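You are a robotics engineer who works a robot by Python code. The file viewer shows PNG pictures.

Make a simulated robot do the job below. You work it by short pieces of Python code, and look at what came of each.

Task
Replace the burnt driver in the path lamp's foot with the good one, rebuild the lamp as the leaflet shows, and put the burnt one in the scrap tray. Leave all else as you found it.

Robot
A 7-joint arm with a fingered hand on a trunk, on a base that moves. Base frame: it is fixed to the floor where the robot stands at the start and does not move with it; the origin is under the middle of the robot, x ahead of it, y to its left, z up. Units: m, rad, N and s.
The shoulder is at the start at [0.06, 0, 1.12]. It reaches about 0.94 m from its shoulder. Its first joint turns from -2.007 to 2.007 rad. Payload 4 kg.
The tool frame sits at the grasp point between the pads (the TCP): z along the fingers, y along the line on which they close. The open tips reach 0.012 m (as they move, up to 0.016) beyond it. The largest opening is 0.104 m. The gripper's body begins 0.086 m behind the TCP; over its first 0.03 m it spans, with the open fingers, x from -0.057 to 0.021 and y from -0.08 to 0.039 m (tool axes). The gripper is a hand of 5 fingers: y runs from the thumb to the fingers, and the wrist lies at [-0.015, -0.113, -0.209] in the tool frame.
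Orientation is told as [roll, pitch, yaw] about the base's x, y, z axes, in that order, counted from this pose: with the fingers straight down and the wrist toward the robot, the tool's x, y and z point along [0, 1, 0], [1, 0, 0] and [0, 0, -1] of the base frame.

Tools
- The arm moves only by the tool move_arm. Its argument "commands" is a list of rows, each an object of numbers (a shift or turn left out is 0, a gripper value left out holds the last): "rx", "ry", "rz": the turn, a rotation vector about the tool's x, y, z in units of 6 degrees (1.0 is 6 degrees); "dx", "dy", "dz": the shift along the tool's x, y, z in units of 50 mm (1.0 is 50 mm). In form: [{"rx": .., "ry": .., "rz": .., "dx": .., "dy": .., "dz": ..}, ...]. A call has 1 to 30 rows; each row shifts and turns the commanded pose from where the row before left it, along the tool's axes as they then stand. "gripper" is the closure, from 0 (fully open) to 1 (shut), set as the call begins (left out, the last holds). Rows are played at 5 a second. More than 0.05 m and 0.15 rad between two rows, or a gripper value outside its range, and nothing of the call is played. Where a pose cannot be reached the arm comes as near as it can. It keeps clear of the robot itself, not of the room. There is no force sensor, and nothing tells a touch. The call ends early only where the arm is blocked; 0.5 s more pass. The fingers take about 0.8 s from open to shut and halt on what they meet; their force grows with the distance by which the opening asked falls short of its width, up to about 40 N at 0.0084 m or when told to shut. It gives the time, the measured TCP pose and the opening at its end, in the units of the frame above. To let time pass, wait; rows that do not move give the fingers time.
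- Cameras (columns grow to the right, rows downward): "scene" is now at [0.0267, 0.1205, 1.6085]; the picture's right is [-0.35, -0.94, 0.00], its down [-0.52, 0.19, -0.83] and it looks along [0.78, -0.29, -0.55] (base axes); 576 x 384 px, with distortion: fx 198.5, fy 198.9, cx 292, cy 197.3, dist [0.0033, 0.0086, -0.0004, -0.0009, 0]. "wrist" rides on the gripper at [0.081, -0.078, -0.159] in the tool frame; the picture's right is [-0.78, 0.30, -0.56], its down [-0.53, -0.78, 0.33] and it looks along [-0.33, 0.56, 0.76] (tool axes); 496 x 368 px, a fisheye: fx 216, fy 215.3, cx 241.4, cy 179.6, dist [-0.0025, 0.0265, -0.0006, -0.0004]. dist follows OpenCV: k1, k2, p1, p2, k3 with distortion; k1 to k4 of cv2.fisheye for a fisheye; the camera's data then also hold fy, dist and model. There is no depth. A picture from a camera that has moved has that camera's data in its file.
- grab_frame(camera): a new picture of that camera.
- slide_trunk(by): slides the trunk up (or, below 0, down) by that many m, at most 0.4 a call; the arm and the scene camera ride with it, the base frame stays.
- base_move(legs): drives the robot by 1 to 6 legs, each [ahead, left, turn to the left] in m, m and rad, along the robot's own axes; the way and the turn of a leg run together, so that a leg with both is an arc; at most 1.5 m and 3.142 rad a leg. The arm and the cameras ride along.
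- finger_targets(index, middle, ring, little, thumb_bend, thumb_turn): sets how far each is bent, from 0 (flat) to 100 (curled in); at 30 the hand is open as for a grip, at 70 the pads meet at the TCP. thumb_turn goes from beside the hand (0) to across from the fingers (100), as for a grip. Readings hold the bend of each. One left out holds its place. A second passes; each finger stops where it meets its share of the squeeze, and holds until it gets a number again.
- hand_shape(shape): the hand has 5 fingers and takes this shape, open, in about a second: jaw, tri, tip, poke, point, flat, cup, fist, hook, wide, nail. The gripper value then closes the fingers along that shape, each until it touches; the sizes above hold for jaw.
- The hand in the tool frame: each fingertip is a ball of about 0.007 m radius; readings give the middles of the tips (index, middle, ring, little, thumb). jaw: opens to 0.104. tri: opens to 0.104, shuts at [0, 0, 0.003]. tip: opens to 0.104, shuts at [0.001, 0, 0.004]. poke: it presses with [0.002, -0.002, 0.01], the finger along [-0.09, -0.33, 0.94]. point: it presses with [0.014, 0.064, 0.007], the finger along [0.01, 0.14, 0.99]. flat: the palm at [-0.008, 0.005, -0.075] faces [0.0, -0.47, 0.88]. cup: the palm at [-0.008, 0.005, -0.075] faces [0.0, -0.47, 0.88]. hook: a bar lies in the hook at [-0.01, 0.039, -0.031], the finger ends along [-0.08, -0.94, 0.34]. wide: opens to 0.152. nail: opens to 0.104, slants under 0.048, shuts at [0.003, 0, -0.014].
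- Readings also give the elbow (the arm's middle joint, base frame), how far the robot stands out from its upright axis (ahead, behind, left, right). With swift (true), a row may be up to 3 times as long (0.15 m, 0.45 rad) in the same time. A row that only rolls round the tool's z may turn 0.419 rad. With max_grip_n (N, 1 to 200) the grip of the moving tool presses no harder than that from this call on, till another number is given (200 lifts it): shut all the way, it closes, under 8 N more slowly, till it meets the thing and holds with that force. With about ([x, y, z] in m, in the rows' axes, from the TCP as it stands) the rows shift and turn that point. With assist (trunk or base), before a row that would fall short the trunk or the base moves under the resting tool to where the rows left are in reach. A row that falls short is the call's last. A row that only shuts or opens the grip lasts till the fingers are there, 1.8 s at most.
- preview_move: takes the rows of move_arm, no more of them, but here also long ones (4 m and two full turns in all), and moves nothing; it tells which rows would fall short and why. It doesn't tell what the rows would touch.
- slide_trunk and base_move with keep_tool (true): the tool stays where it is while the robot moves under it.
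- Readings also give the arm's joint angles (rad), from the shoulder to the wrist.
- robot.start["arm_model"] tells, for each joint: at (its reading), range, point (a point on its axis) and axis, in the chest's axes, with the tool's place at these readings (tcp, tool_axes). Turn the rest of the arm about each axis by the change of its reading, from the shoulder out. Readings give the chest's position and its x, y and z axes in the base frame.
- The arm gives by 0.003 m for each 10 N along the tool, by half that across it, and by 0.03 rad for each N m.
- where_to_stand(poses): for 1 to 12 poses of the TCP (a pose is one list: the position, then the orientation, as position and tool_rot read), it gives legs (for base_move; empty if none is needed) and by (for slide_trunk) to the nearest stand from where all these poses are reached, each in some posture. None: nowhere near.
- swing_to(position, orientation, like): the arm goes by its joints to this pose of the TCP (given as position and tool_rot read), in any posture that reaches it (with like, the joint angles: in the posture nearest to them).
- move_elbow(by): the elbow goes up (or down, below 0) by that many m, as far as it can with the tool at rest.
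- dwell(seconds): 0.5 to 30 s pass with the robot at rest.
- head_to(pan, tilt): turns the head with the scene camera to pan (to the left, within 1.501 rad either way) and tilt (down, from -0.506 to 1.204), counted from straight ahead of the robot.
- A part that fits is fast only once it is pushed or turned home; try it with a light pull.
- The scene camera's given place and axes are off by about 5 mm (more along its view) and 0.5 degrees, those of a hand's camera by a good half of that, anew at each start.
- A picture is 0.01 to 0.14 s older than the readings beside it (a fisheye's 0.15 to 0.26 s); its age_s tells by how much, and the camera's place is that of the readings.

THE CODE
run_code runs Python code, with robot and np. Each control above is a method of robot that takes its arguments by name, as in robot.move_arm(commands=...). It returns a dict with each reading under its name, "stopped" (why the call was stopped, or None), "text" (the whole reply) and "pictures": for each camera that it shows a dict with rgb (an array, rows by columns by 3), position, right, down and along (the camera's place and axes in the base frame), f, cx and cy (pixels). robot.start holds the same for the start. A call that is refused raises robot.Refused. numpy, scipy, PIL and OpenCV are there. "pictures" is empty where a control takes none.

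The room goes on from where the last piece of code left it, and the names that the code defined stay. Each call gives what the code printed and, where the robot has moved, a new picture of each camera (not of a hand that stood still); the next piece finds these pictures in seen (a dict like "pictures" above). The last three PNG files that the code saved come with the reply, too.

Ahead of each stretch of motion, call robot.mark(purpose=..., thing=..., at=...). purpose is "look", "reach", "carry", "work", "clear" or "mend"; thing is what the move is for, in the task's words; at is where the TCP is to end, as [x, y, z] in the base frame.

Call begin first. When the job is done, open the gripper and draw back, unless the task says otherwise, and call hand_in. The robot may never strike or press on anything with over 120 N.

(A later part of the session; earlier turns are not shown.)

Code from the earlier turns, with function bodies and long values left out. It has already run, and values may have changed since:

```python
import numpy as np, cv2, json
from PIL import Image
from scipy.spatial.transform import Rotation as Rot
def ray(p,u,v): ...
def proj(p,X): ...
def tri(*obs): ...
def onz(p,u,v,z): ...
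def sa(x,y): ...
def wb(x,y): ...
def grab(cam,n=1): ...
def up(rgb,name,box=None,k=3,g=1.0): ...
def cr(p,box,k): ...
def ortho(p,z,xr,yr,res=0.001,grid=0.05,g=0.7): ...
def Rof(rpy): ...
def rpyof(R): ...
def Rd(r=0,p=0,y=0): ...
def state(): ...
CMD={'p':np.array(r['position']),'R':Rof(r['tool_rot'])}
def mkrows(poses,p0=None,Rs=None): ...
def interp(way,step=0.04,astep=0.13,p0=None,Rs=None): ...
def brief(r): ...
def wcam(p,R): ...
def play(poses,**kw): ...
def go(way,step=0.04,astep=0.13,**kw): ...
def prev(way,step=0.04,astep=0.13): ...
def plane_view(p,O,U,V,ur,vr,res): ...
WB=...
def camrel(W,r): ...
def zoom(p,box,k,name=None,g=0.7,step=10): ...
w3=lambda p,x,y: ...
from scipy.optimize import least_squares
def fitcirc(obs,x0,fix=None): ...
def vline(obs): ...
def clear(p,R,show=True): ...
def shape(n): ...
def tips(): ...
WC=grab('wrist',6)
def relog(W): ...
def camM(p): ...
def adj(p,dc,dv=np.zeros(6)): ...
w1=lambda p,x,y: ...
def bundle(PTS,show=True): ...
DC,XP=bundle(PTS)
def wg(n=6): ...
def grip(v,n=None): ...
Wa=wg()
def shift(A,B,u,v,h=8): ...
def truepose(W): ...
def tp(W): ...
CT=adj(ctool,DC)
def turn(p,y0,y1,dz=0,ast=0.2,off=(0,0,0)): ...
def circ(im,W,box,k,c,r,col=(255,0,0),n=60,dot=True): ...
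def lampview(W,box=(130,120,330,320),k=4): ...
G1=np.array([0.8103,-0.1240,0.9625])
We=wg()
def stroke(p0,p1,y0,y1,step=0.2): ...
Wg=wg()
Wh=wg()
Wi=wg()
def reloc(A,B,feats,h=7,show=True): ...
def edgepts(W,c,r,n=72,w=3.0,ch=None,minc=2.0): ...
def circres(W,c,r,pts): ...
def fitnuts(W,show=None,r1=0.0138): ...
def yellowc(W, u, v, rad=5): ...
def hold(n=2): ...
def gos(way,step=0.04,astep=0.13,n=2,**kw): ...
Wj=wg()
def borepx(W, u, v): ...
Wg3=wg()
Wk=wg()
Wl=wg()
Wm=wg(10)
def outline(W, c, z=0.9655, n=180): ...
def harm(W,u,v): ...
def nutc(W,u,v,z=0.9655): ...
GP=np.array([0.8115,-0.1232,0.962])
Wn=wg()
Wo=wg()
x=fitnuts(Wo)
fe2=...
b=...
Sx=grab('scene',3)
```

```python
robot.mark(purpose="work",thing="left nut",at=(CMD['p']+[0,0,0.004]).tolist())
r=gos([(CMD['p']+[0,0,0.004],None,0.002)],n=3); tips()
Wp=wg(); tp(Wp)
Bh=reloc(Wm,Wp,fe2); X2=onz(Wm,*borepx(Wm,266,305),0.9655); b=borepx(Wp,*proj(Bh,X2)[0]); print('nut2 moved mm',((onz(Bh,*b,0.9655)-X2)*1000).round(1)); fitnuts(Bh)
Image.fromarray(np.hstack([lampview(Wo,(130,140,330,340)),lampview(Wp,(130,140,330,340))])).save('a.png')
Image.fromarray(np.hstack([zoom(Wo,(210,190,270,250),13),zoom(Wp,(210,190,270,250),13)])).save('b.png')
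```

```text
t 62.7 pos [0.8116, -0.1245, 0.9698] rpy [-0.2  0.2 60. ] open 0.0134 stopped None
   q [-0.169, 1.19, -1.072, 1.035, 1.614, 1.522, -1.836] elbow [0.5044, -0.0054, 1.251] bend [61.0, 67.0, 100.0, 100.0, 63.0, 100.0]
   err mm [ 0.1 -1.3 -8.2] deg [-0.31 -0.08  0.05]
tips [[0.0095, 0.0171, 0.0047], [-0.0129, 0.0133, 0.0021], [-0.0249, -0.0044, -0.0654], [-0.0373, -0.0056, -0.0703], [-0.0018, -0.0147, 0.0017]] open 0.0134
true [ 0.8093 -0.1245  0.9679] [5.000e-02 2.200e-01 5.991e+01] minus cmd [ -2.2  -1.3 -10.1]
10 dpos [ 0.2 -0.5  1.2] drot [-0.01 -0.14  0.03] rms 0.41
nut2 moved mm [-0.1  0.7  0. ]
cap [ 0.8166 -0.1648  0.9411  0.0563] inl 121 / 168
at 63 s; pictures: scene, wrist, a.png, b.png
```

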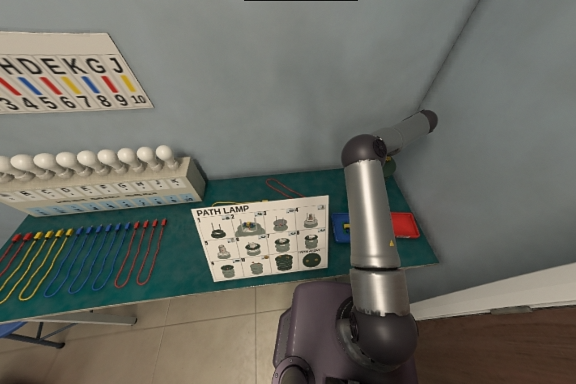

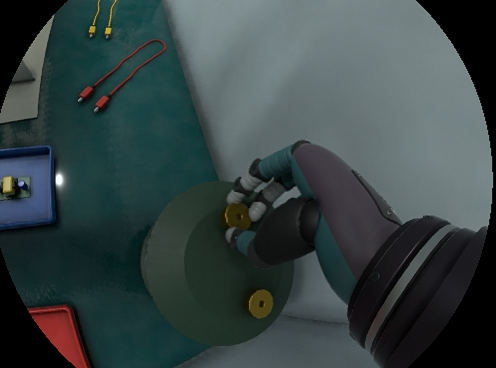

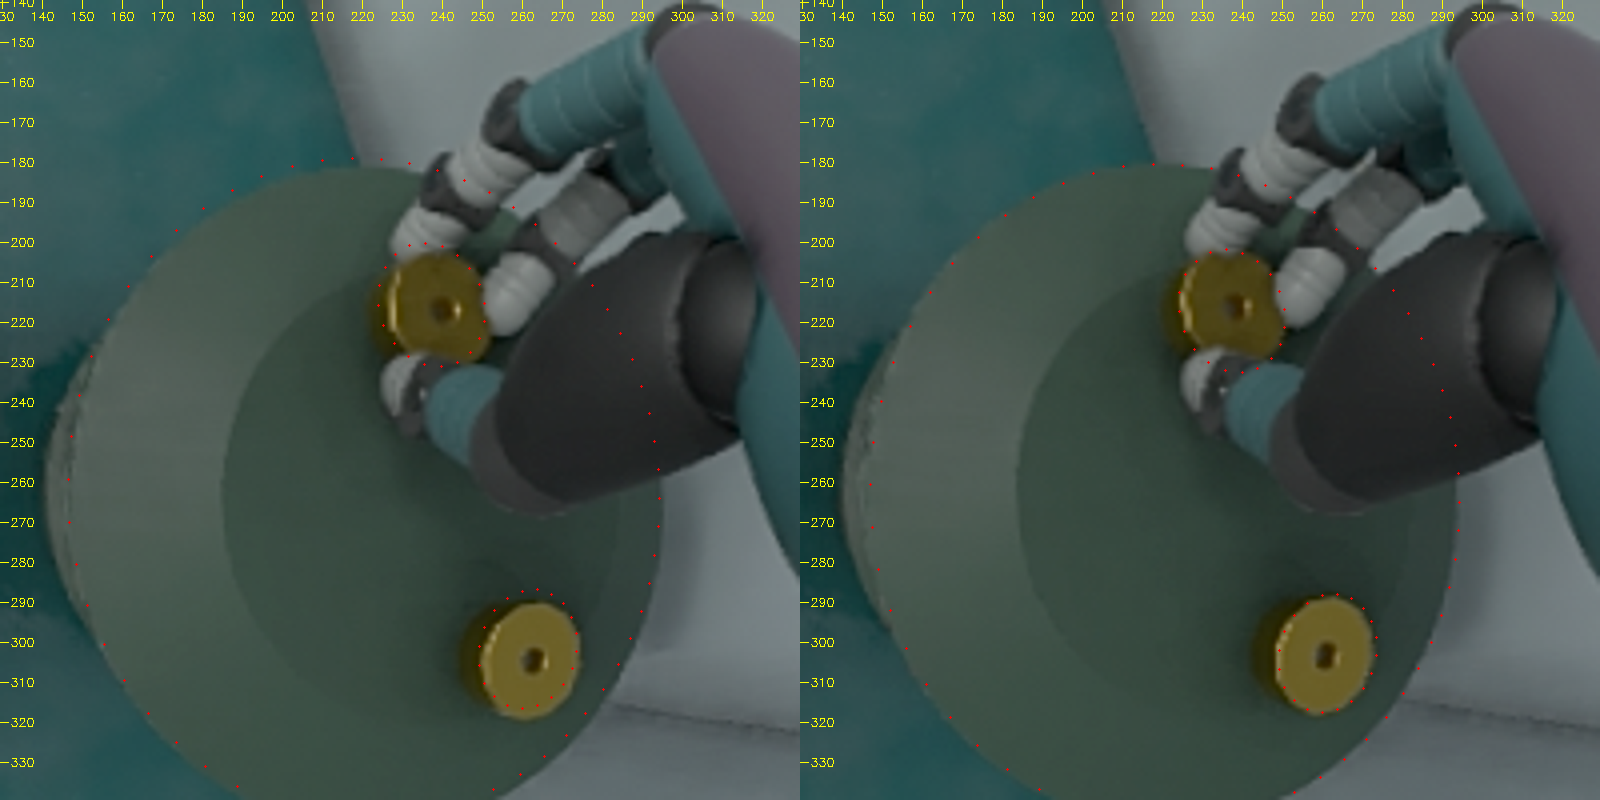

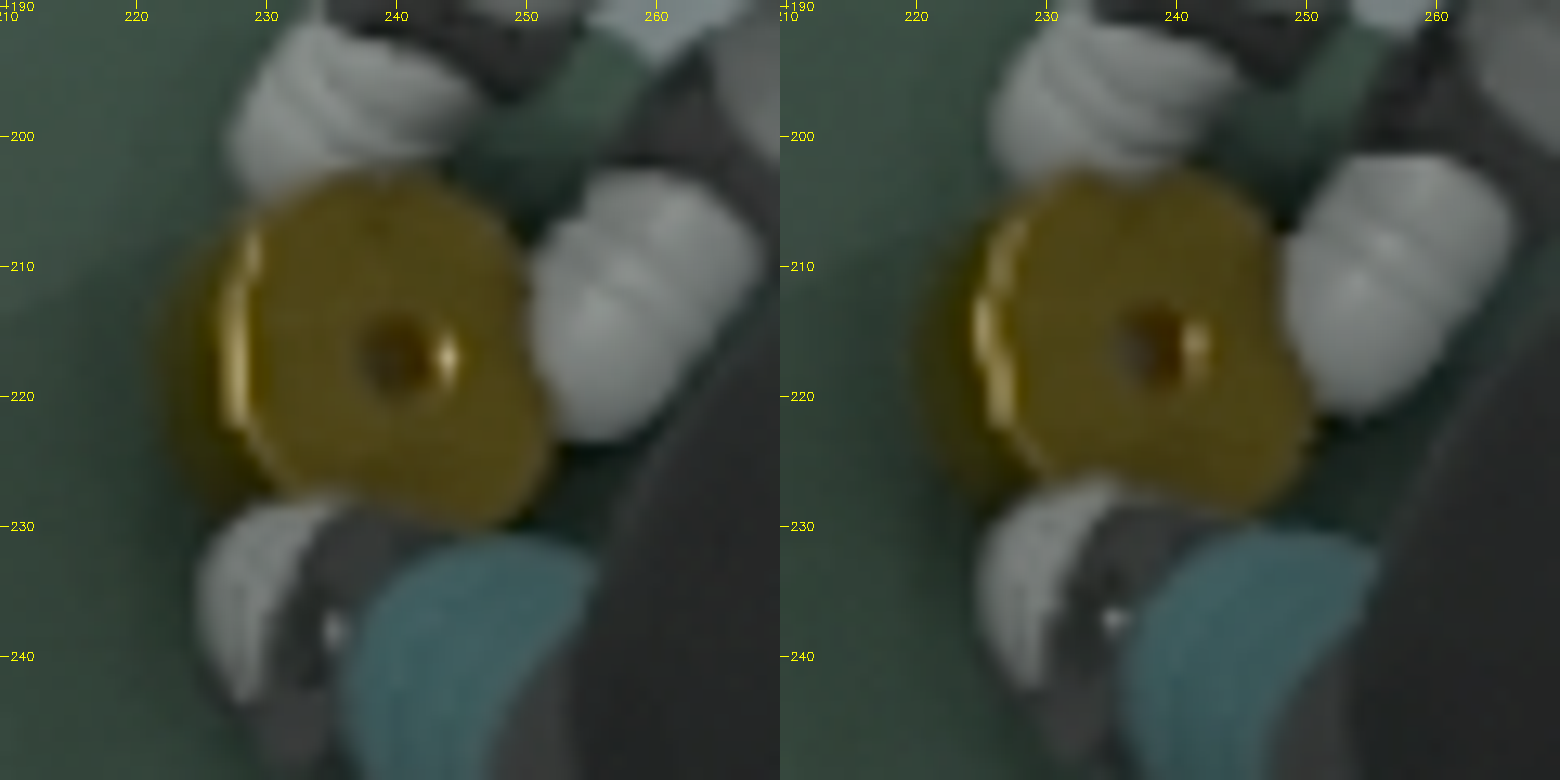

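```python
def roll(y0,y1,step=0.22,p=None):
    p=CMD['p'].copy() if p is None else np.array(p)
    n=max(1,int(np.ceil(abs(np.radians(y1-y0))/step)))
    return [(p,Rd(0,0,y0+(y1-y0)*i/n)) for i in range(1,n+1)]
def mkrows(poses,p0=None,Rs=None):
    p=CMD['p'].copy() if p0 is None else np.array(p0,float); R=CMD['R'].copy() if Rs is None else Rs
    rows=[]
    for q,Q in poses:
        d=R.T@(np.array(q)-p)/0.05; w=Rot.from_matrix(R.T@Q).as_rotvec()/np.radians(6)
        rows.append({k:round(float(v),6)+0.0 for k,v in zip(('dx','dy','dz','rx','ry','rz'),np.r_[d,w])})
        p=np.array(q,float); R=Q
    return rows
GS=np.array([0.8105,-0.1232,0.9645])
robot.mark(purpose="work",thing="left nut",at=GS.tolist())
r=go([(GS,None,0.007)],gripper=1.0,max_grip_n=12)
r=play(hold(2)+roll(60,-50),gripper=0.55)
grip(1.0,12)
Wf4=wg(); tp(Wf4); x=fitnuts(Wf4); b=borepx(Wf4,240,218); print(b,((onz(Wf4,*b,x[2]+0.026)-x[:3])*1000).round(1))
ps=roll(-50,60,0.18); ps+=[(GS+[0,0,0.004],ps[-1][1])]*4
r=play(ps); tips()
Wg4=wg(); tp(Wg4); x=fitnuts(Wg4); b=borepx(Wg4,240,218); print(b,((onz(Wg4,*b,x[2]+0.026)-x[:3])*1000).round(1))
Image.fromarray(np.hstack([lampview(Wk,(130,140,330,340)),lampview(Wg4,(130,140,330,340))])).save('a.png')
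Image.fromarray(np.hstack([zoom(Wf4,(210,190,270,250),13),zoom(Wg4,(210,190,270,250),13)])).save('b.png')
```

```text
t 63.7 pos [0.8126, -0.1234, 0.9675] rpy [-0.5 -0.3 60. ] open 0.0177 stopped None
   q [-0.166, 1.192, -1.063, 1.035, 1.621, 1.513, -1.847] elbow [0.5011, -0.0043, 1.2484] bend [62.0, 64.0, 100.0, 100.0, 62.0, 100.0]
   err mm [ 2.1 -0.2  3. ] deg [ 0.04 -0.62  0.04]
t 67.4 pos [0.8109, -0.1205, 0.9659] rpy [ -0.1  -0.3 -50. ] open 0.0478 stopped None
   q [-0.712, 1.414, -1.538, 1.36, 1.241, 0.941, 0.284] elbow [0.4433, 0.1661, 1.1742] bend [52.0, 52.0, 95.0, 96.0, 50.0, 100.0]
   err mm [0.4 2.7 1.4] deg [-0.3  -0.18 -0.02]
t 69.4 pos [0.811, -0.1206, 0.9659] rpy [ -0.1  -0.3 -49.8] open 0.0209 stopped None
   q [-0.712, 1.414, -1.538, 1.36, 1.241, 0.939, 0.283] elbow [0.4433, 0.1661, 1.1742] bend [62.0, 63.0, 99.0, 100.0, 61.0, 100.0]
tips [[0.009, 0.0171, 0.0041], [-0.0089, 0.0158, 0.0041], [-0.0253, -0.0067, -0.0607], [-0.0372, -0.008, -0.0676], [-0.0003, -0.018, 0.0017]] open 0.0209
true [ 0.8101 -0.1213  0.9637] [ -0.05  -0.31 -49.99] minus cmd [-0.4  1.9 -0.8]
cap [ 0.817  -0.1632  0.94    0.0582] inl 71 / 153
(np.float64(240.99), np.float64(217.35)) [-6.7 40.8 26. ]
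t 72.6 pos [0.8104, -0.1228, 0.9657] rpy [-0.3 -0.1 60.4] open 0.0198 stopped None
   q [-0.157, 1.182, -1.028, 1.033, 1.587, 1.499, -1.847] elbow [0.4994, -0.0075, 1.2551] bend [62.0, 63.0, 100.0, 100.0, 62.0, 100.0]
   err mm [-0.1  0.4 -2.8] deg [-0.04 -0.31  0.45]
tips [[0.009, 0.0171, 0.0041], [-0.0089, 0.0158, 0.0041], [-0.0247, -0.0042, -0.0663], [-0.0376, -0.006, -0.0709], [-0.0004, -0.018, 0.0029]] open 0.0198
true [ 0.8097 -0.1222  0.964 ] [-2.600e-01 -1.000e-02  6.041e+01] minus cmd [-0.8  1.  -4.5]
cap [ 0.8168 -0.1642  0.9393  0.0565] inl 105 / 160
(np.float64(241.04), np.float64(217.76)) [-5.5 42.4 26. ]
at 73 s; pictures: scene, wrist, a.png, b.png
```

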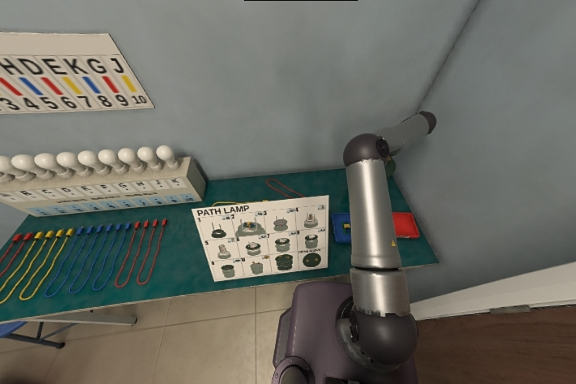

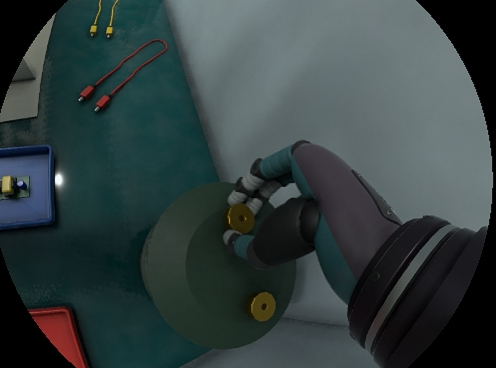

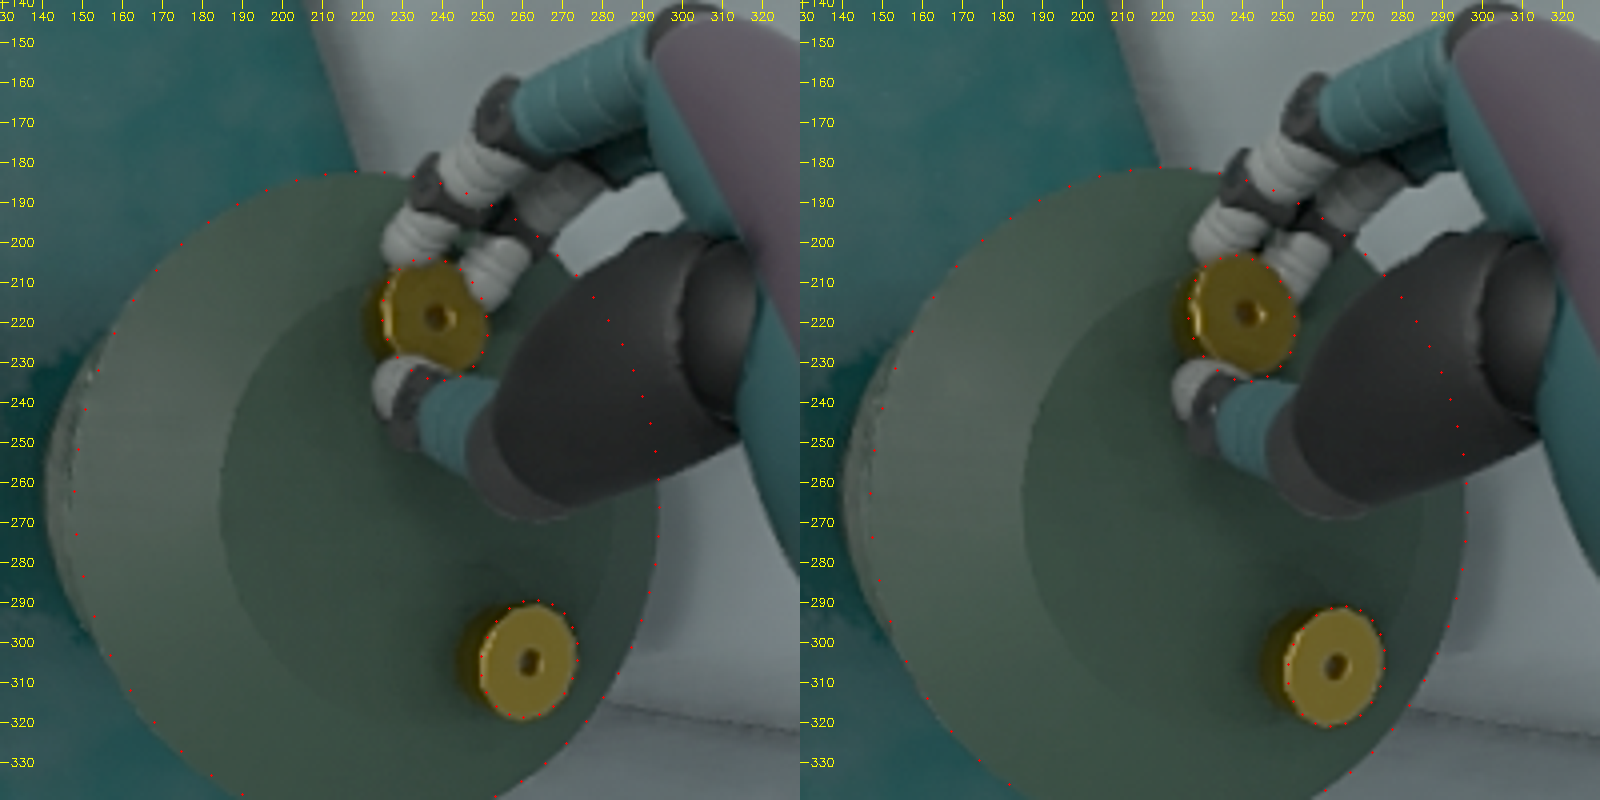

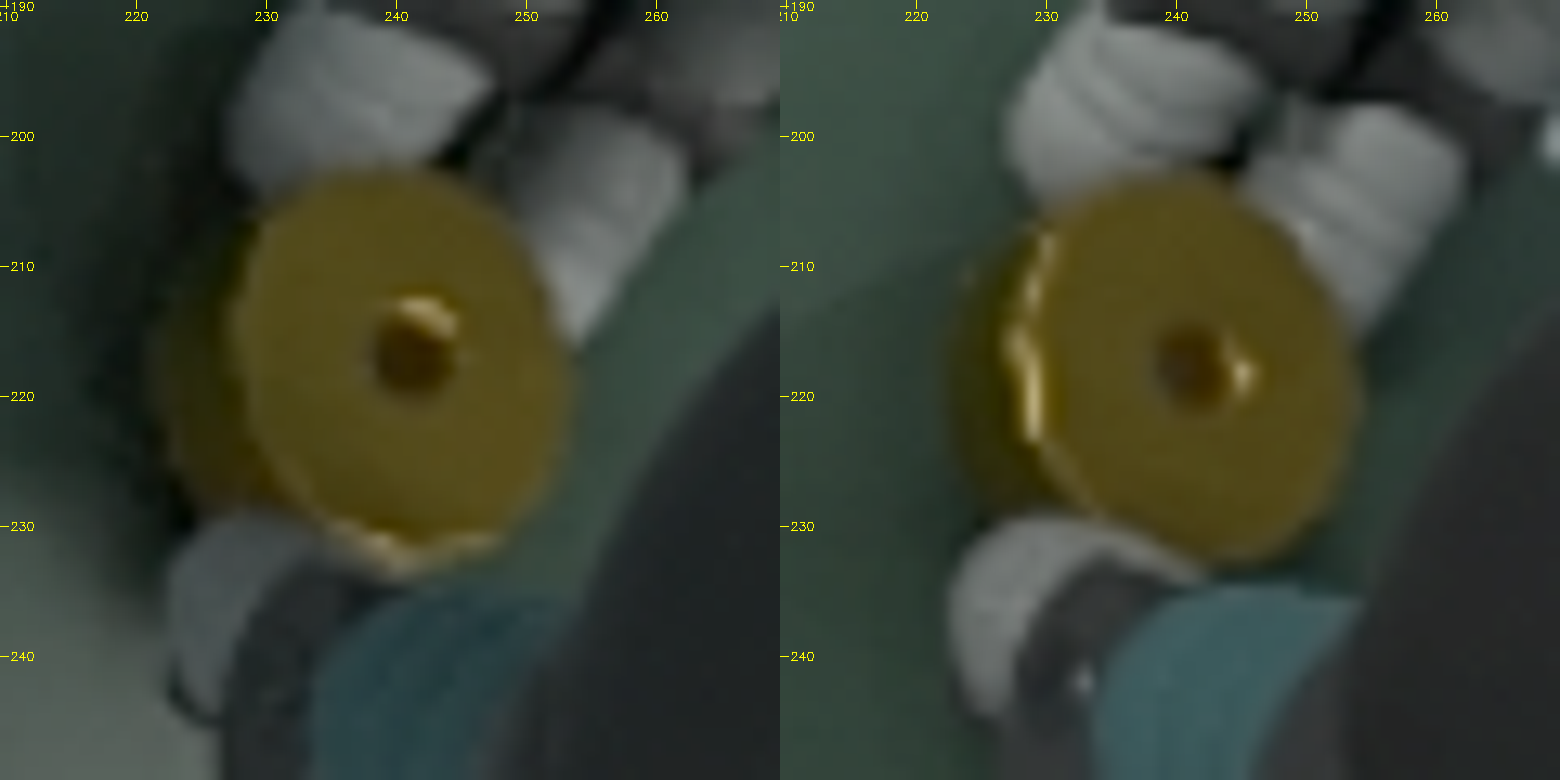

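```python
def unscrew(GS,y0,y1,ycur,lift=0.004):
    r=play([(GS,CMD['R'])]*2+roll(ycur,y0,p=GS),gripper=0.55)
    grip(1.0,12)
    Wa_=wg(4)
    ps=roll(y0,y1,0.18); ps+=[(GS+[0,0,lift],ps[-1][1])]*4
    r=play(ps); tips()
    Wb_=wg(4); p,R=tp(Wb_); x=fitnuts(Wb_); b=borepx(Wb_,240,218); print(b,((onz(Wb_,*b,x[2]+0.026)-x[:3])*1000).round(1))
    return Wa_,Wb_
robot.mark(purpose="work",thing="left nut",at=GS.tolist())
Wf5,Wg5=unscrew(GS,-50,60,60)
Image.fromarray(np.hstack([zoom(Wf5,(210,190,270,250),13),zoom(Wg5,(210,190,270,250),13)])).save('b.png')
```

```text
t 75.5 pos [0.812, -0.1217, 0.9646] rpy [  0.2  -0.3 -50. ] open 0.0469 stopped None
   q [-0.71, 1.41, -1.529, 1.358, 1.236, 0.932, 0.288] elbow [0.4469, 0.1649, 1.1736] bend [52.0, 52.0, 95.0, 96.0, 51.0, 100.0]
   err mm [1.5 1.5 0.1] deg [-0.07 -0.36  0.04]
t 77.2 pos [0.812, -0.1216, 0.9645] rpy [  0.1  -0.3 -50. ] open 0.0187 stopped None
   q [-0.71, 1.41, -1.529, 1.356, 1.236, 0.934, 0.29] elbow [0.4443, 0.1666, 1.1781] bend [65.0, 66.0, 97.0, 99.0, 61.0, 100.0]
tips [[0.0093, 0.013, 0.0036], [-0.0087, 0.0141, 0.0025], [-0.025, -0.0063, -0.0594], [-0.0349, -0.0082, -0.0654], [0.0013, -0.0165, 0.0017]] open 0.0187
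t 80.5 pos [0.8099, -0.1209, 0.9654] rpy [ 0.2 -0.2 60. ] open 0.0114 stopped None
   q [-0.147, 1.168, -0.991, 1.033, 1.557, 1.482, -1.84] elbow [0.503, -0.015, 1.2564] bend [67.0, 66.0, 100.0, 100.0, 64.0, 100.0]
   err mm [-0.6  2.3 -3.1] deg [0.28 0.03 0.05]
tips [[0.0103, 0.0085, 0.0042], [-0.0101, 0.0114, 0.0035], [-0.0258, -0.0037, -0.0665], [-0.0367, -0.0049, -0.0707], [0.0027, -0.0147, 0.0038]] open 0.0114
true [ 0.809  -0.1216  0.9645] [ 0.2  -0.25 60.03] minus cmd [-1.5  1.6 -4. ]
cap [ 0.8165 -0.1652  0.9397  0.0565] inl 106 / 158
(np.float64(241.87), np.float64(219.4)) [-5.1 42.5 26. ]
at 81 s; pictures: scene, wrist, b.png
```

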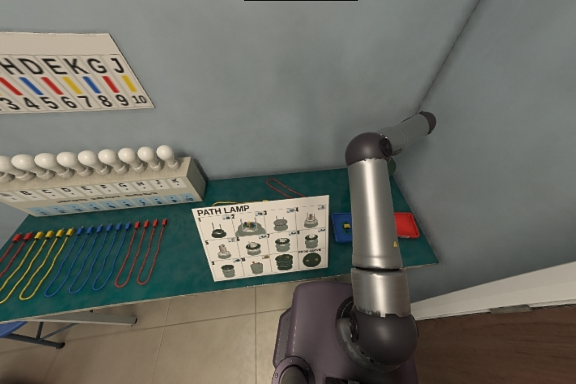

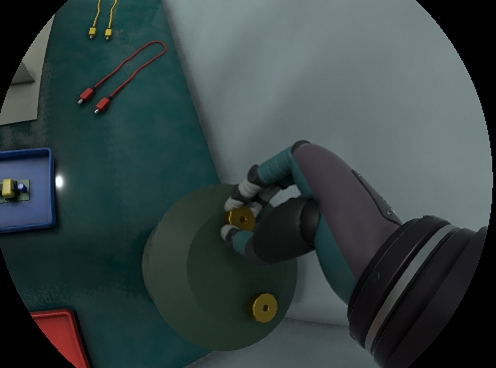

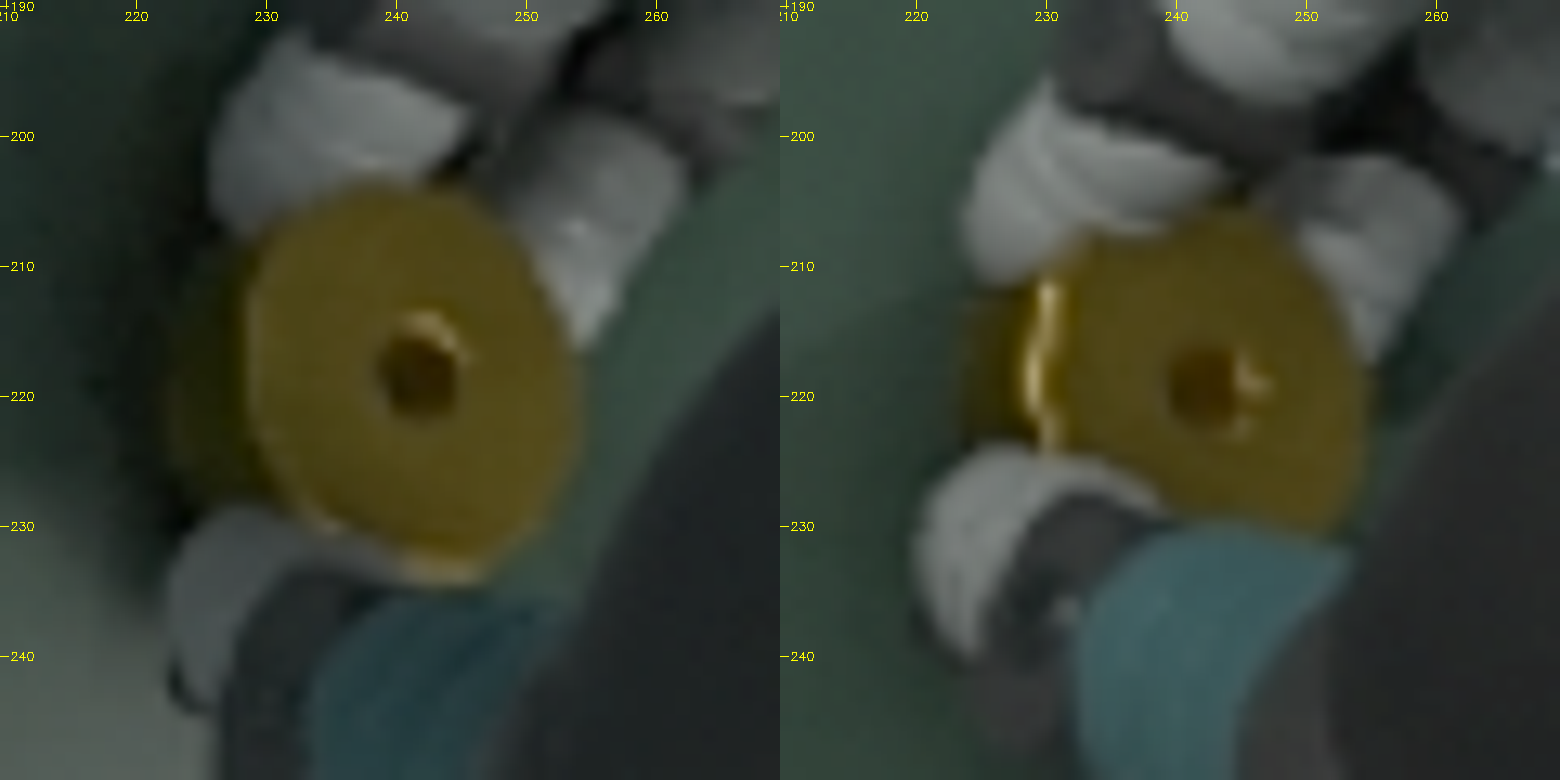

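```python
GS=np.array([0.8100,-0.1236,0.9665])
robot.mark(purpose="work",thing="left nut",at=GS.tolist())
Wf6,Wg6=unscrew(GS,-50,60,60)
Image.fromarray(np.hstack([zoom(Wf6,(210,190,270,250),13),zoom(Wg6,(210,190,270,250),13)])).save('b.png')
```

```text
t 83.3 pos [0.8116, -0.1225, 0.9662] rpy [ -0.1  -0.3 -49.9] open 0.0477 stopped None
   q [-0.71, 1.393, -1.52, 1.356, 1.213, 0.929, 0.29] elbow [0.444, 0.1656, 1.1788] bend [52.0, 52.0, 95.0, 97.0, 52.0, 100.0]
   err mm [ 1.6  1.1 -0.3] deg [-0.34 -0.13  0.1 ]
t 86.1 pos [0.8113, -0.1226, 0.9658] rpy [ -0.2  -0.2 -49.8] open 0.023 stopped None
   q [-0.71, 1.393, -1.518, 1.358, 1.215, 0.927, 0.284] elbow [0.444, 0.1656, 1.1788] bend [62.0, 63.0, 100.0, 100.0, 61.0, 100.0]
tips [[0.0089, 0.0185, 0.0032], [-0.0088, 0.0165, 0.0041], [-0.0251, -0.0046, -0.0669], [-0.0368, -0.0056, -0.071], [-0.0004, -0.0184, 0.0023]] open 0.023
t 89.2 pos [0.8111, -0.1228, 0.9679] rpy [-0.1 -0.1 60.3] open 0.0204 stopped None
   q [-0.143, 1.157, -0.983, 1.033, 1.543, 1.48, -1.843] elbow [0.4979, -0.0163, 1.2612] bend [62.0, 62.0, 100.0, 100.0, 62.0, 100.0]
   err mm [ 1.1  0.8 -2.6] deg [ 0.04 -0.16  0.33]
tips [[0.0079, 0.0184, 0.0037], [-0.009, 0.0172, 0.0057], [-0.0251, -0.0038, -0.0656], [-0.0368, -0.0056, -0.071], [-0.0013, -0.0177, 0.0031]] open 0.0204
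true [ 0.8086 -0.1229  0.9685] [-5.00e-02  1.00e-02  6.03e+01] minus cmd [-1.4  0.7 -2. ]
cap [ 0.8155 -0.1646  0.9415  0.0562] inl 112 / 167
(np.float64(240.28), np.float64(217.39)) [-4.5 42.8 26. ]
at 89 s; pictures: scene, wrist, b.png
```

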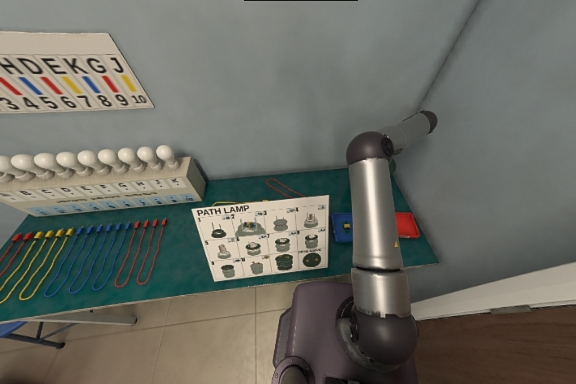

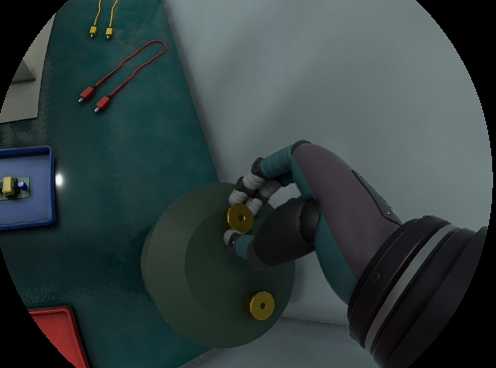

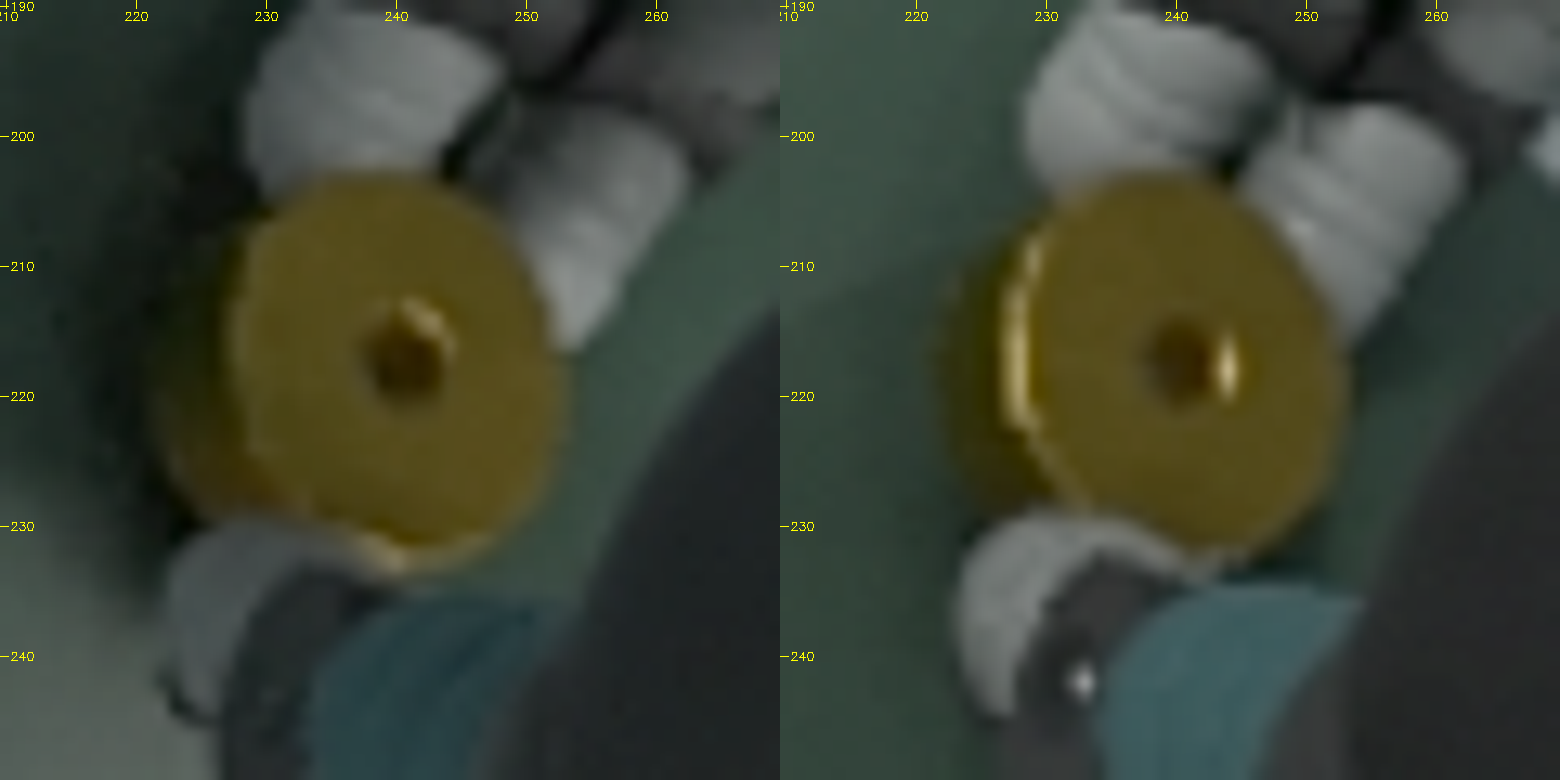

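```python
clear(GS,Rd(0,0,72)); clear(GS,Rd(0,0,-55)); prev([(GS,Rd(0,0,72))])
def rise(W,which=1):
    import io,contextlib
    with contextlib.redirect_stdout(io.StringIO()): x=fitnuts(W)
    b=borepx(W,240,218); o,d=ray(W,*b)
    ax=x[:2]+np.array([-0.0068,0.0415])*(1 if which==1 else -1)
    t=(ax-o[:2])@d[:2]/(d[:2]@d[:2]); X=o+t*d
    return round((X[2]-x[2]-0.026)*1000,1),((X[:2]-ax)*1000).round(1)
for W in (Wa,Wh,Wj,Wk,Wm,Wg4,Wg5,Wg6): print(rise(W),end=' ')
print()
tot=685; ycur=60; h0=rise(Wg6)[0]
for k in range(2):
    GS[2]=0.9635+h0/1000+0.0002
    robot.mark(purpose="work",thing="left nut",at=GS.tolist())
    Wf7,Wg7=unscrew(GS,-55,72,ycur); ycur=72; tot+=127
    h=rise(Wg7)[0]; print('total',tot,'rise',h)
    if h-h0>2.3: break
    h0=h
Image.fromarray(np.hstack([zoom(Wf7,(210,190,270,250),13),zoom(Wg7,(210,190,270,250),13)])).save('b.png')
```

```text
clear back 0.038 (5) right 0.048 (7) table 0.151
clear back 0.035 (6) right 0.126 (1) table 0.151
every row is in reach
(np.float64(0.3), array([0.1, 0. ])) (np.float64(1.0), array([-0. ,  0.1])) (np.float64(1.1), array([-0.1,  0.3])) (np.float64(1.3), array([-0.1,  0.5])) (np.float64(1.2), array([-0.1,  0.4])) (np.float64(2.1), array([-0.1,  0.6])) (np.float64(2.6), array([-0.1,  0.5])) (np.float64(3.5), array([-0.2,  0.7])) 
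t 92.2 pos [0.8111, -0.1225, 0.9679] rpy [  0.2   0.  -55. ] open 0.047 stopped None
   q [-0.703, 1.415, -1.538, 1.323, 1.169, 0.972, 0.417] elbow [0.4445, 0.1624, 1.1771] bend [52.0, 52.0, 95.0, 96.0, 51.0, 100.0]
   err mm [1.1 1.1 0.7] deg [ 0.1  -0.14 -0.  ]
t 94.3 pos [0.8114, -0.1229, 0.9679] rpy [  0.1   0.  -54.9] open 0.0192 stopped None
   q [-0.702, 1.415, -1.538, 1.323, 1.171, 0.972, 0.415] elbow [0.4476, 0.1645, 1.1748] bend [63.0, 64.0, 99.0, 99.0, 61.0, 100.0]
tips [[0.0088, 0.0159, 0.0042], [-0.0088, 0.0153, 0.0048], [-0.0248, -0.0066, -0.0609], [-0.0357, -0.0068, -0.0656], [-0.0004, -0.0201, 0.002]] open 0.0192
t 97.8 pos [0.8131, -0.1225, 0.968] rpy [-0.3 -0.1 72.2] open 0.018 stopped None
   q [-0.068, 1.189, -0.923, 0.885, 1.471, 1.583, -1.932] elbow [0.5069, -0.0377, 1.2518] bend [63.0, 63.0, 100.0, 100.0, 62.0, 100.0]
   err mm [ 3.1  1.1 -3.2] deg [-0.03 -0.29  0.25]
tips [[0.0088, 0.0159, 0.0042], [-0.0091, 0.0156, 0.0056], [-0.0247, -0.0053, -0.0647], [-0.0366, -0.005, -0.0705], [-0.0006, -0.0188, 0.0032]] open 0.018
true [ 0.811  -0.1235  0.9676] [-1.700e-01  2.000e-02  7.212e+01] minus cmd [ 1.   0.1 -3.6]
cap [ 0.8174 -0.1661  0.9394  0.0565] inl 103 / 154
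(np.float64(239.06), np.float64(218.61)) [-4.7 43.3 26. ]
total 812 rise 3.8
t 101.0 pos [0.8096, -0.1232, 0.9682] rpy [  0.1  -0.3 -55.2] open 0.0465 stopped None
   q [-0.707, 1.4, -1.525, 1.328, 1.147, 0.96, 0.426] elbow [0.4416, 0.162, 1.1758] bend [52.0, 52.0, 95.0, 96.0, 52.0, 100.0]
   err mm [-0.4  0.4  0.7] deg [-0.25 -0.24 -0.18]
t 103.1 pos [0.8098, -0.1234, 0.9672] rpy [  0.1  -0.3 -55.2] open 0.0202 stopped None
   q [-0.707, 1.4, -1.525, 1.328, 1.147, 0.96, 0.426] elbow [0.4442, 0.1634, 1.1797] bend [62.0, 64.0, 99.0, 100.0, 61.0, 100.0]
tips [[0.0095, 0.0167, 0.0037], [-0.0091, 0.0149, 0.0024], [-0.025, -0.0073, -0.0621], [-0.0362, -0.0083, -0.0667], [-0.0001, -0.019, 0.0035]] open 0.0202
t 106.6 pos [0.8136, -0.122, 0.9687] rpy [-0.5 -0.2 72.1] open 0.0181 stopped None
   q [-0.063, 1.187, -0.902, 0.887, 1.463, 1.571, -1.937] elbow [0.5054, -0.0409, 1.2548] bend [62.0, 64.0, 100.0, 100.0, 61.0, 100.0]
   err mm [ 3.6  1.6 -2.8] deg [ 0.08 -0.51  0.08]
tips [[0.0088, 0.0163, 0.004], [-0.0087, 0.0143, 0.0043], [-0.026, -0.0045, -0.0669], [-0.037, -0.0052, -0.0707], [-0.0001, -0.019, 0.0035]] open 0.0181
true [ 0.8118 -0.1222  0.9677] [-0.39 -0.28 72.08] minus cmd [ 1.8  1.4 -3.8]
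cap [ 0.8171 -0.1646  0.939   0.0565] inl 113 / 151
(np.float64(237.83), np.float64(218.18)) [-4.5 43.4 26. ]
total 939 rise 4.0
at 107 s; pictures: scene, wrist, b.png
```

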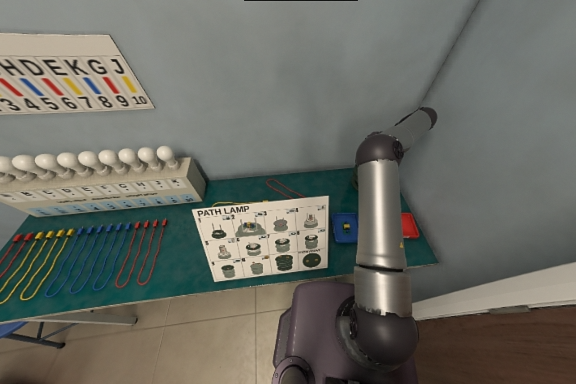

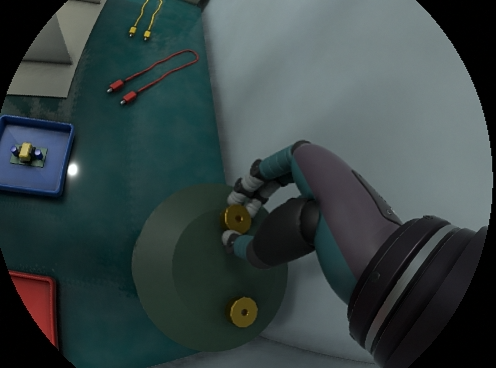

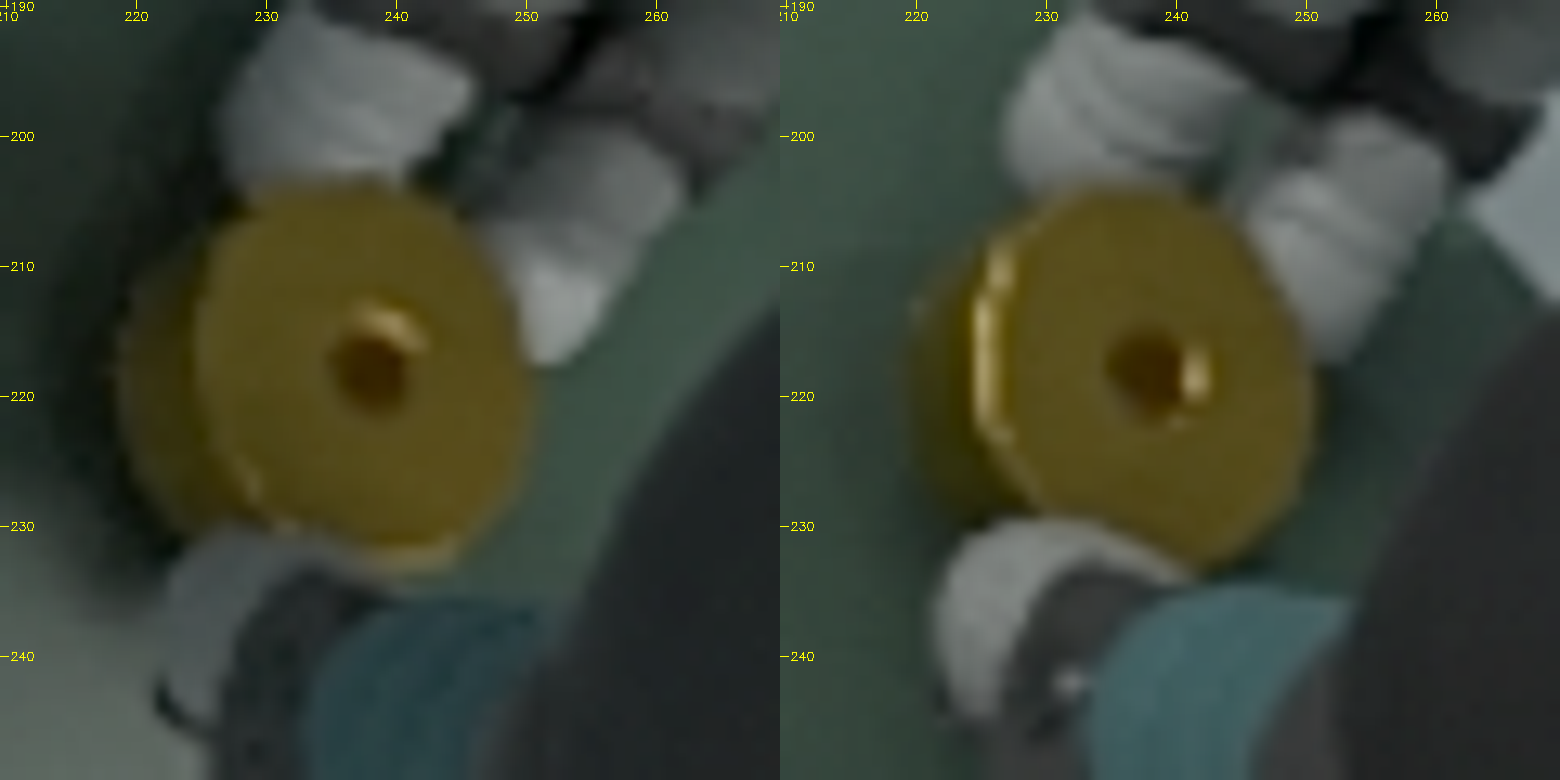

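```python
h0=4.0
for k in range(3):
    GS[2]=0.9625+h0/1000
    robot.mark(purpose="work",thing="left nut",at=GS.tolist())
    Wf7,Wg7=unscrew(GS,-55,72,ycur,lift=0.005); ycur=72; tot+=127
    h=rise(Wg7)[0]; print('total',tot,'rise',h)
    if h-h0>2.0 or h<=h0: break
    h0=h
Image.fromarray(np.hstack([zoom(Wf7,(210,190,270,250),13),zoom(Wg7,(210,190,270,250),13)])).save('b.png')
```

```text
t 109.9 pos [0.8095, -0.1225, 0.9665] rpy [  0.1  -0.2 -55.3] open 0.0471 stopped None
   q [-0.705, 1.391, -1.51, 1.325, 1.126, 0.953, 0.438] elbow [0.4443, 0.1617, 1.1827] bend [52.0, 52.0, 95.0, 96.0, 51.0, 100.0]
   err mm [-0.5  1.1  0. ] deg [-0.11 -0.15 -0.35]
t 112.0 pos [0.8098, -0.1238, 0.9668] rpy [  0.1  -0.3 -55.3] open 0.0204 stopped None
   q [-0.705, 1.391, -1.51, 1.326, 1.126, 0.951, 0.436] elbow [0.4443, 0.1617, 1.1827] bend [62.0, 64.0, 99.0, 100.0, 61.0, 100.0]
tips [[0.0086, 0.0173, 0.0042], [-0.0074, 0.0148, 0.0031], [-0.0243, -0.0068, -0.0621], [-0.035, -0.0082, -0.0672], [0.0002, -0.0196, 0.0014]] open 0.0204
t 115.5 pos [0.8119, -0.1221, 0.969] rpy [-0.5 -0.2 71.9] open 0.0201 stopped None
   q [-0.049, 1.155, -0.84, 0.901, 1.401, 1.541, -1.936] elbow [0.5022, -0.0454, 1.264] bend [63.0, 63.0, 100.0, 100.0, 61.0, 100.0]
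   err mm [ 1.9  1.5 -2.5] deg [ 0.   -0.54 -0.09]
tips [[0.0097, 0.016, 0.0041], [-0.0093, 0.0161, 0.0041], [-0.025, -0.0035, -0.0656], [-0.0367, -0.0063, -0.071], [-0.0009, -0.0189, 0.0014]] open 0.0201
true [ 0.8106 -0.1227  0.9677] [-0.49 -0.14 71.82] minus cmd [ 0.6  0.9 -3.8]
cap [ 0.817  -0.1651  0.9397  0.0565] inl 110 / 157
(np.float64(239.51), np.float64(218.07)) [-4.3 43.5 26. ]
total 1066 rise 4.3
t 118.7 pos [0.8092, -0.1232, 0.9669] rpy [  0.2  -0.1 -55. ] open 0.0478 stopped None
   q [-0.703, 1.367, -1.489, 1.326, 1.1, 0.937, 0.438] elbow [0.4451, 0.1582, 1.1864] bend [52.0, 52.0, 95.0, 97.0, 50.0, 100.0]
   err mm [-0.8  0.4  0.1] deg [ 0.   -0.21 -0.  ]
t 120.6 pos [0.8099, -0.123, 0.9667] rpy [  0.1  -0.1 -55. ] open 0.0229 stopped None
   q [-0.703, 1.367, -1.489, 1.326, 1.1, 0.937, 0.436] elbow [0.4451, 0.1582, 1.1864] bend [62.0, 64.0, 97.0, 99.0, 60.0, 100.0]
tips [[0.0093, 0.0176, 0.0038], [-0.009, 0.0163, 0.0028], [-0.0251, -0.0077, -0.0594], [-0.0357, -0.0075, -0.066], [0.0, -0.019, 0.0023]] open 0.0229
t 124.1 pos [0.8107, -0.1223, 0.9688] rpy [-0.3 -0.1 72. ] open 0.0219 stopped None
   q [-0.044, 1.155, -0.831, 0.89, 1.391, 1.541, -1.93] elbow [0.5016, -0.0488, 1.2606] bend [62.0, 64.0, 100.0, 100.0, 61.0, 100.0]
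   err mm [ 0.7  1.3 -3. ] deg [ 0.   -0.36  0.02]
tips [[0.0093, 0.0176, 0.0038], [-0.0092, 0.0167, 0.0042], [-0.0252, -0.0047, -0.0647], [-0.0369, -0.0059, -0.071], [-0.0013, -0.0191, 0.0025]] open 0.0219
true [ 0.8112 -0.1222  0.9688] [-0.34 -0.12 71.95] minus cmd [ 1.2  1.4 -3. ]
cap [ 0.8167 -0.1641  0.9404  0.0564] inl 112 / 162
(np.float64(238.96), np.float64(217.44)) [-3.7 43.8 26. ]
total 1193 rise 5.2
t 127.4 pos [0.8106, -0.1229, 0.9701] rpy [ -0.1  -0.2 -55.2] open 0.0483 stopped None
   q [-0.703, 1.374, -1.487, 1.323, 1.096, 0.937, 0.447] elbow [0.4422, 0.1619, 1.1892] bend [52.0, 52.0, 95.0, 96.0, 50.0, 100.0]
   err mm [0.6 0.7 2.4] deg [-0.17 -0.05 -0.23]
t 129.3 pos [0.8114, -0.1237, 0.9672] rpy [ -0.2  -0.1 -55.2] open 0.0226 stopped None
   q [-0.702, 1.374, -1.485, 1.321, 1.094, 0.937, 0.449] elbow [0.445, 0.1608, 1.1908] bend [62.0, 64.0, 97.0, 98.0, 60.0, 100.0]
tips [[0.0094, 0.0173, 0.0039], [-0.0087, 0.0162, 0.0031], [-0.0242, -0.0067, -0.0583], [-0.0359, -0.0077, -0.0645], [0.0005, -0.0203, 0.0027]] open 0.0226
t 132.8 pos [0.8111, -0.1231, 0.9702] rpy [-0.5 -0.2 72.2] open 0.0205 stopped None
   q [-0.031, 1.145, -0.798, 0.89, 1.363, 1.532, -1.93] elbow [0.5015, -0.0512, 1.2655] bend [62.0, 63.0, 100.0, 100.0, 62.0, 100.0]
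   err mm [ 1.1  0.5 -2.5] deg [ 0.02 -0.49  0.19]
tips [[0.0075, 0.0161, 0.0043], [-0.0096, 0.016, 0.0043], [-0.0248, -0.0055, -0.0671], [-0.0369, -0.0064, -0.0697], [-0.0006, -0.0189, 0.0021]] open 0.0205
true [ 0.8086 -0.1235  0.9687] [-0.35 -0.22 72.12] minus cmd [-1.4  0.1 -4. ]
cap [ 0.8151 -0.1655  0.9397  0.0566] inl 112 / 152
(np.float64(239.43), np.float64(217.78)) [-3.9 43.8 26. ]
total 1320 rise 5.0
at 133 s; pictures: scene, wrist, b.png
```

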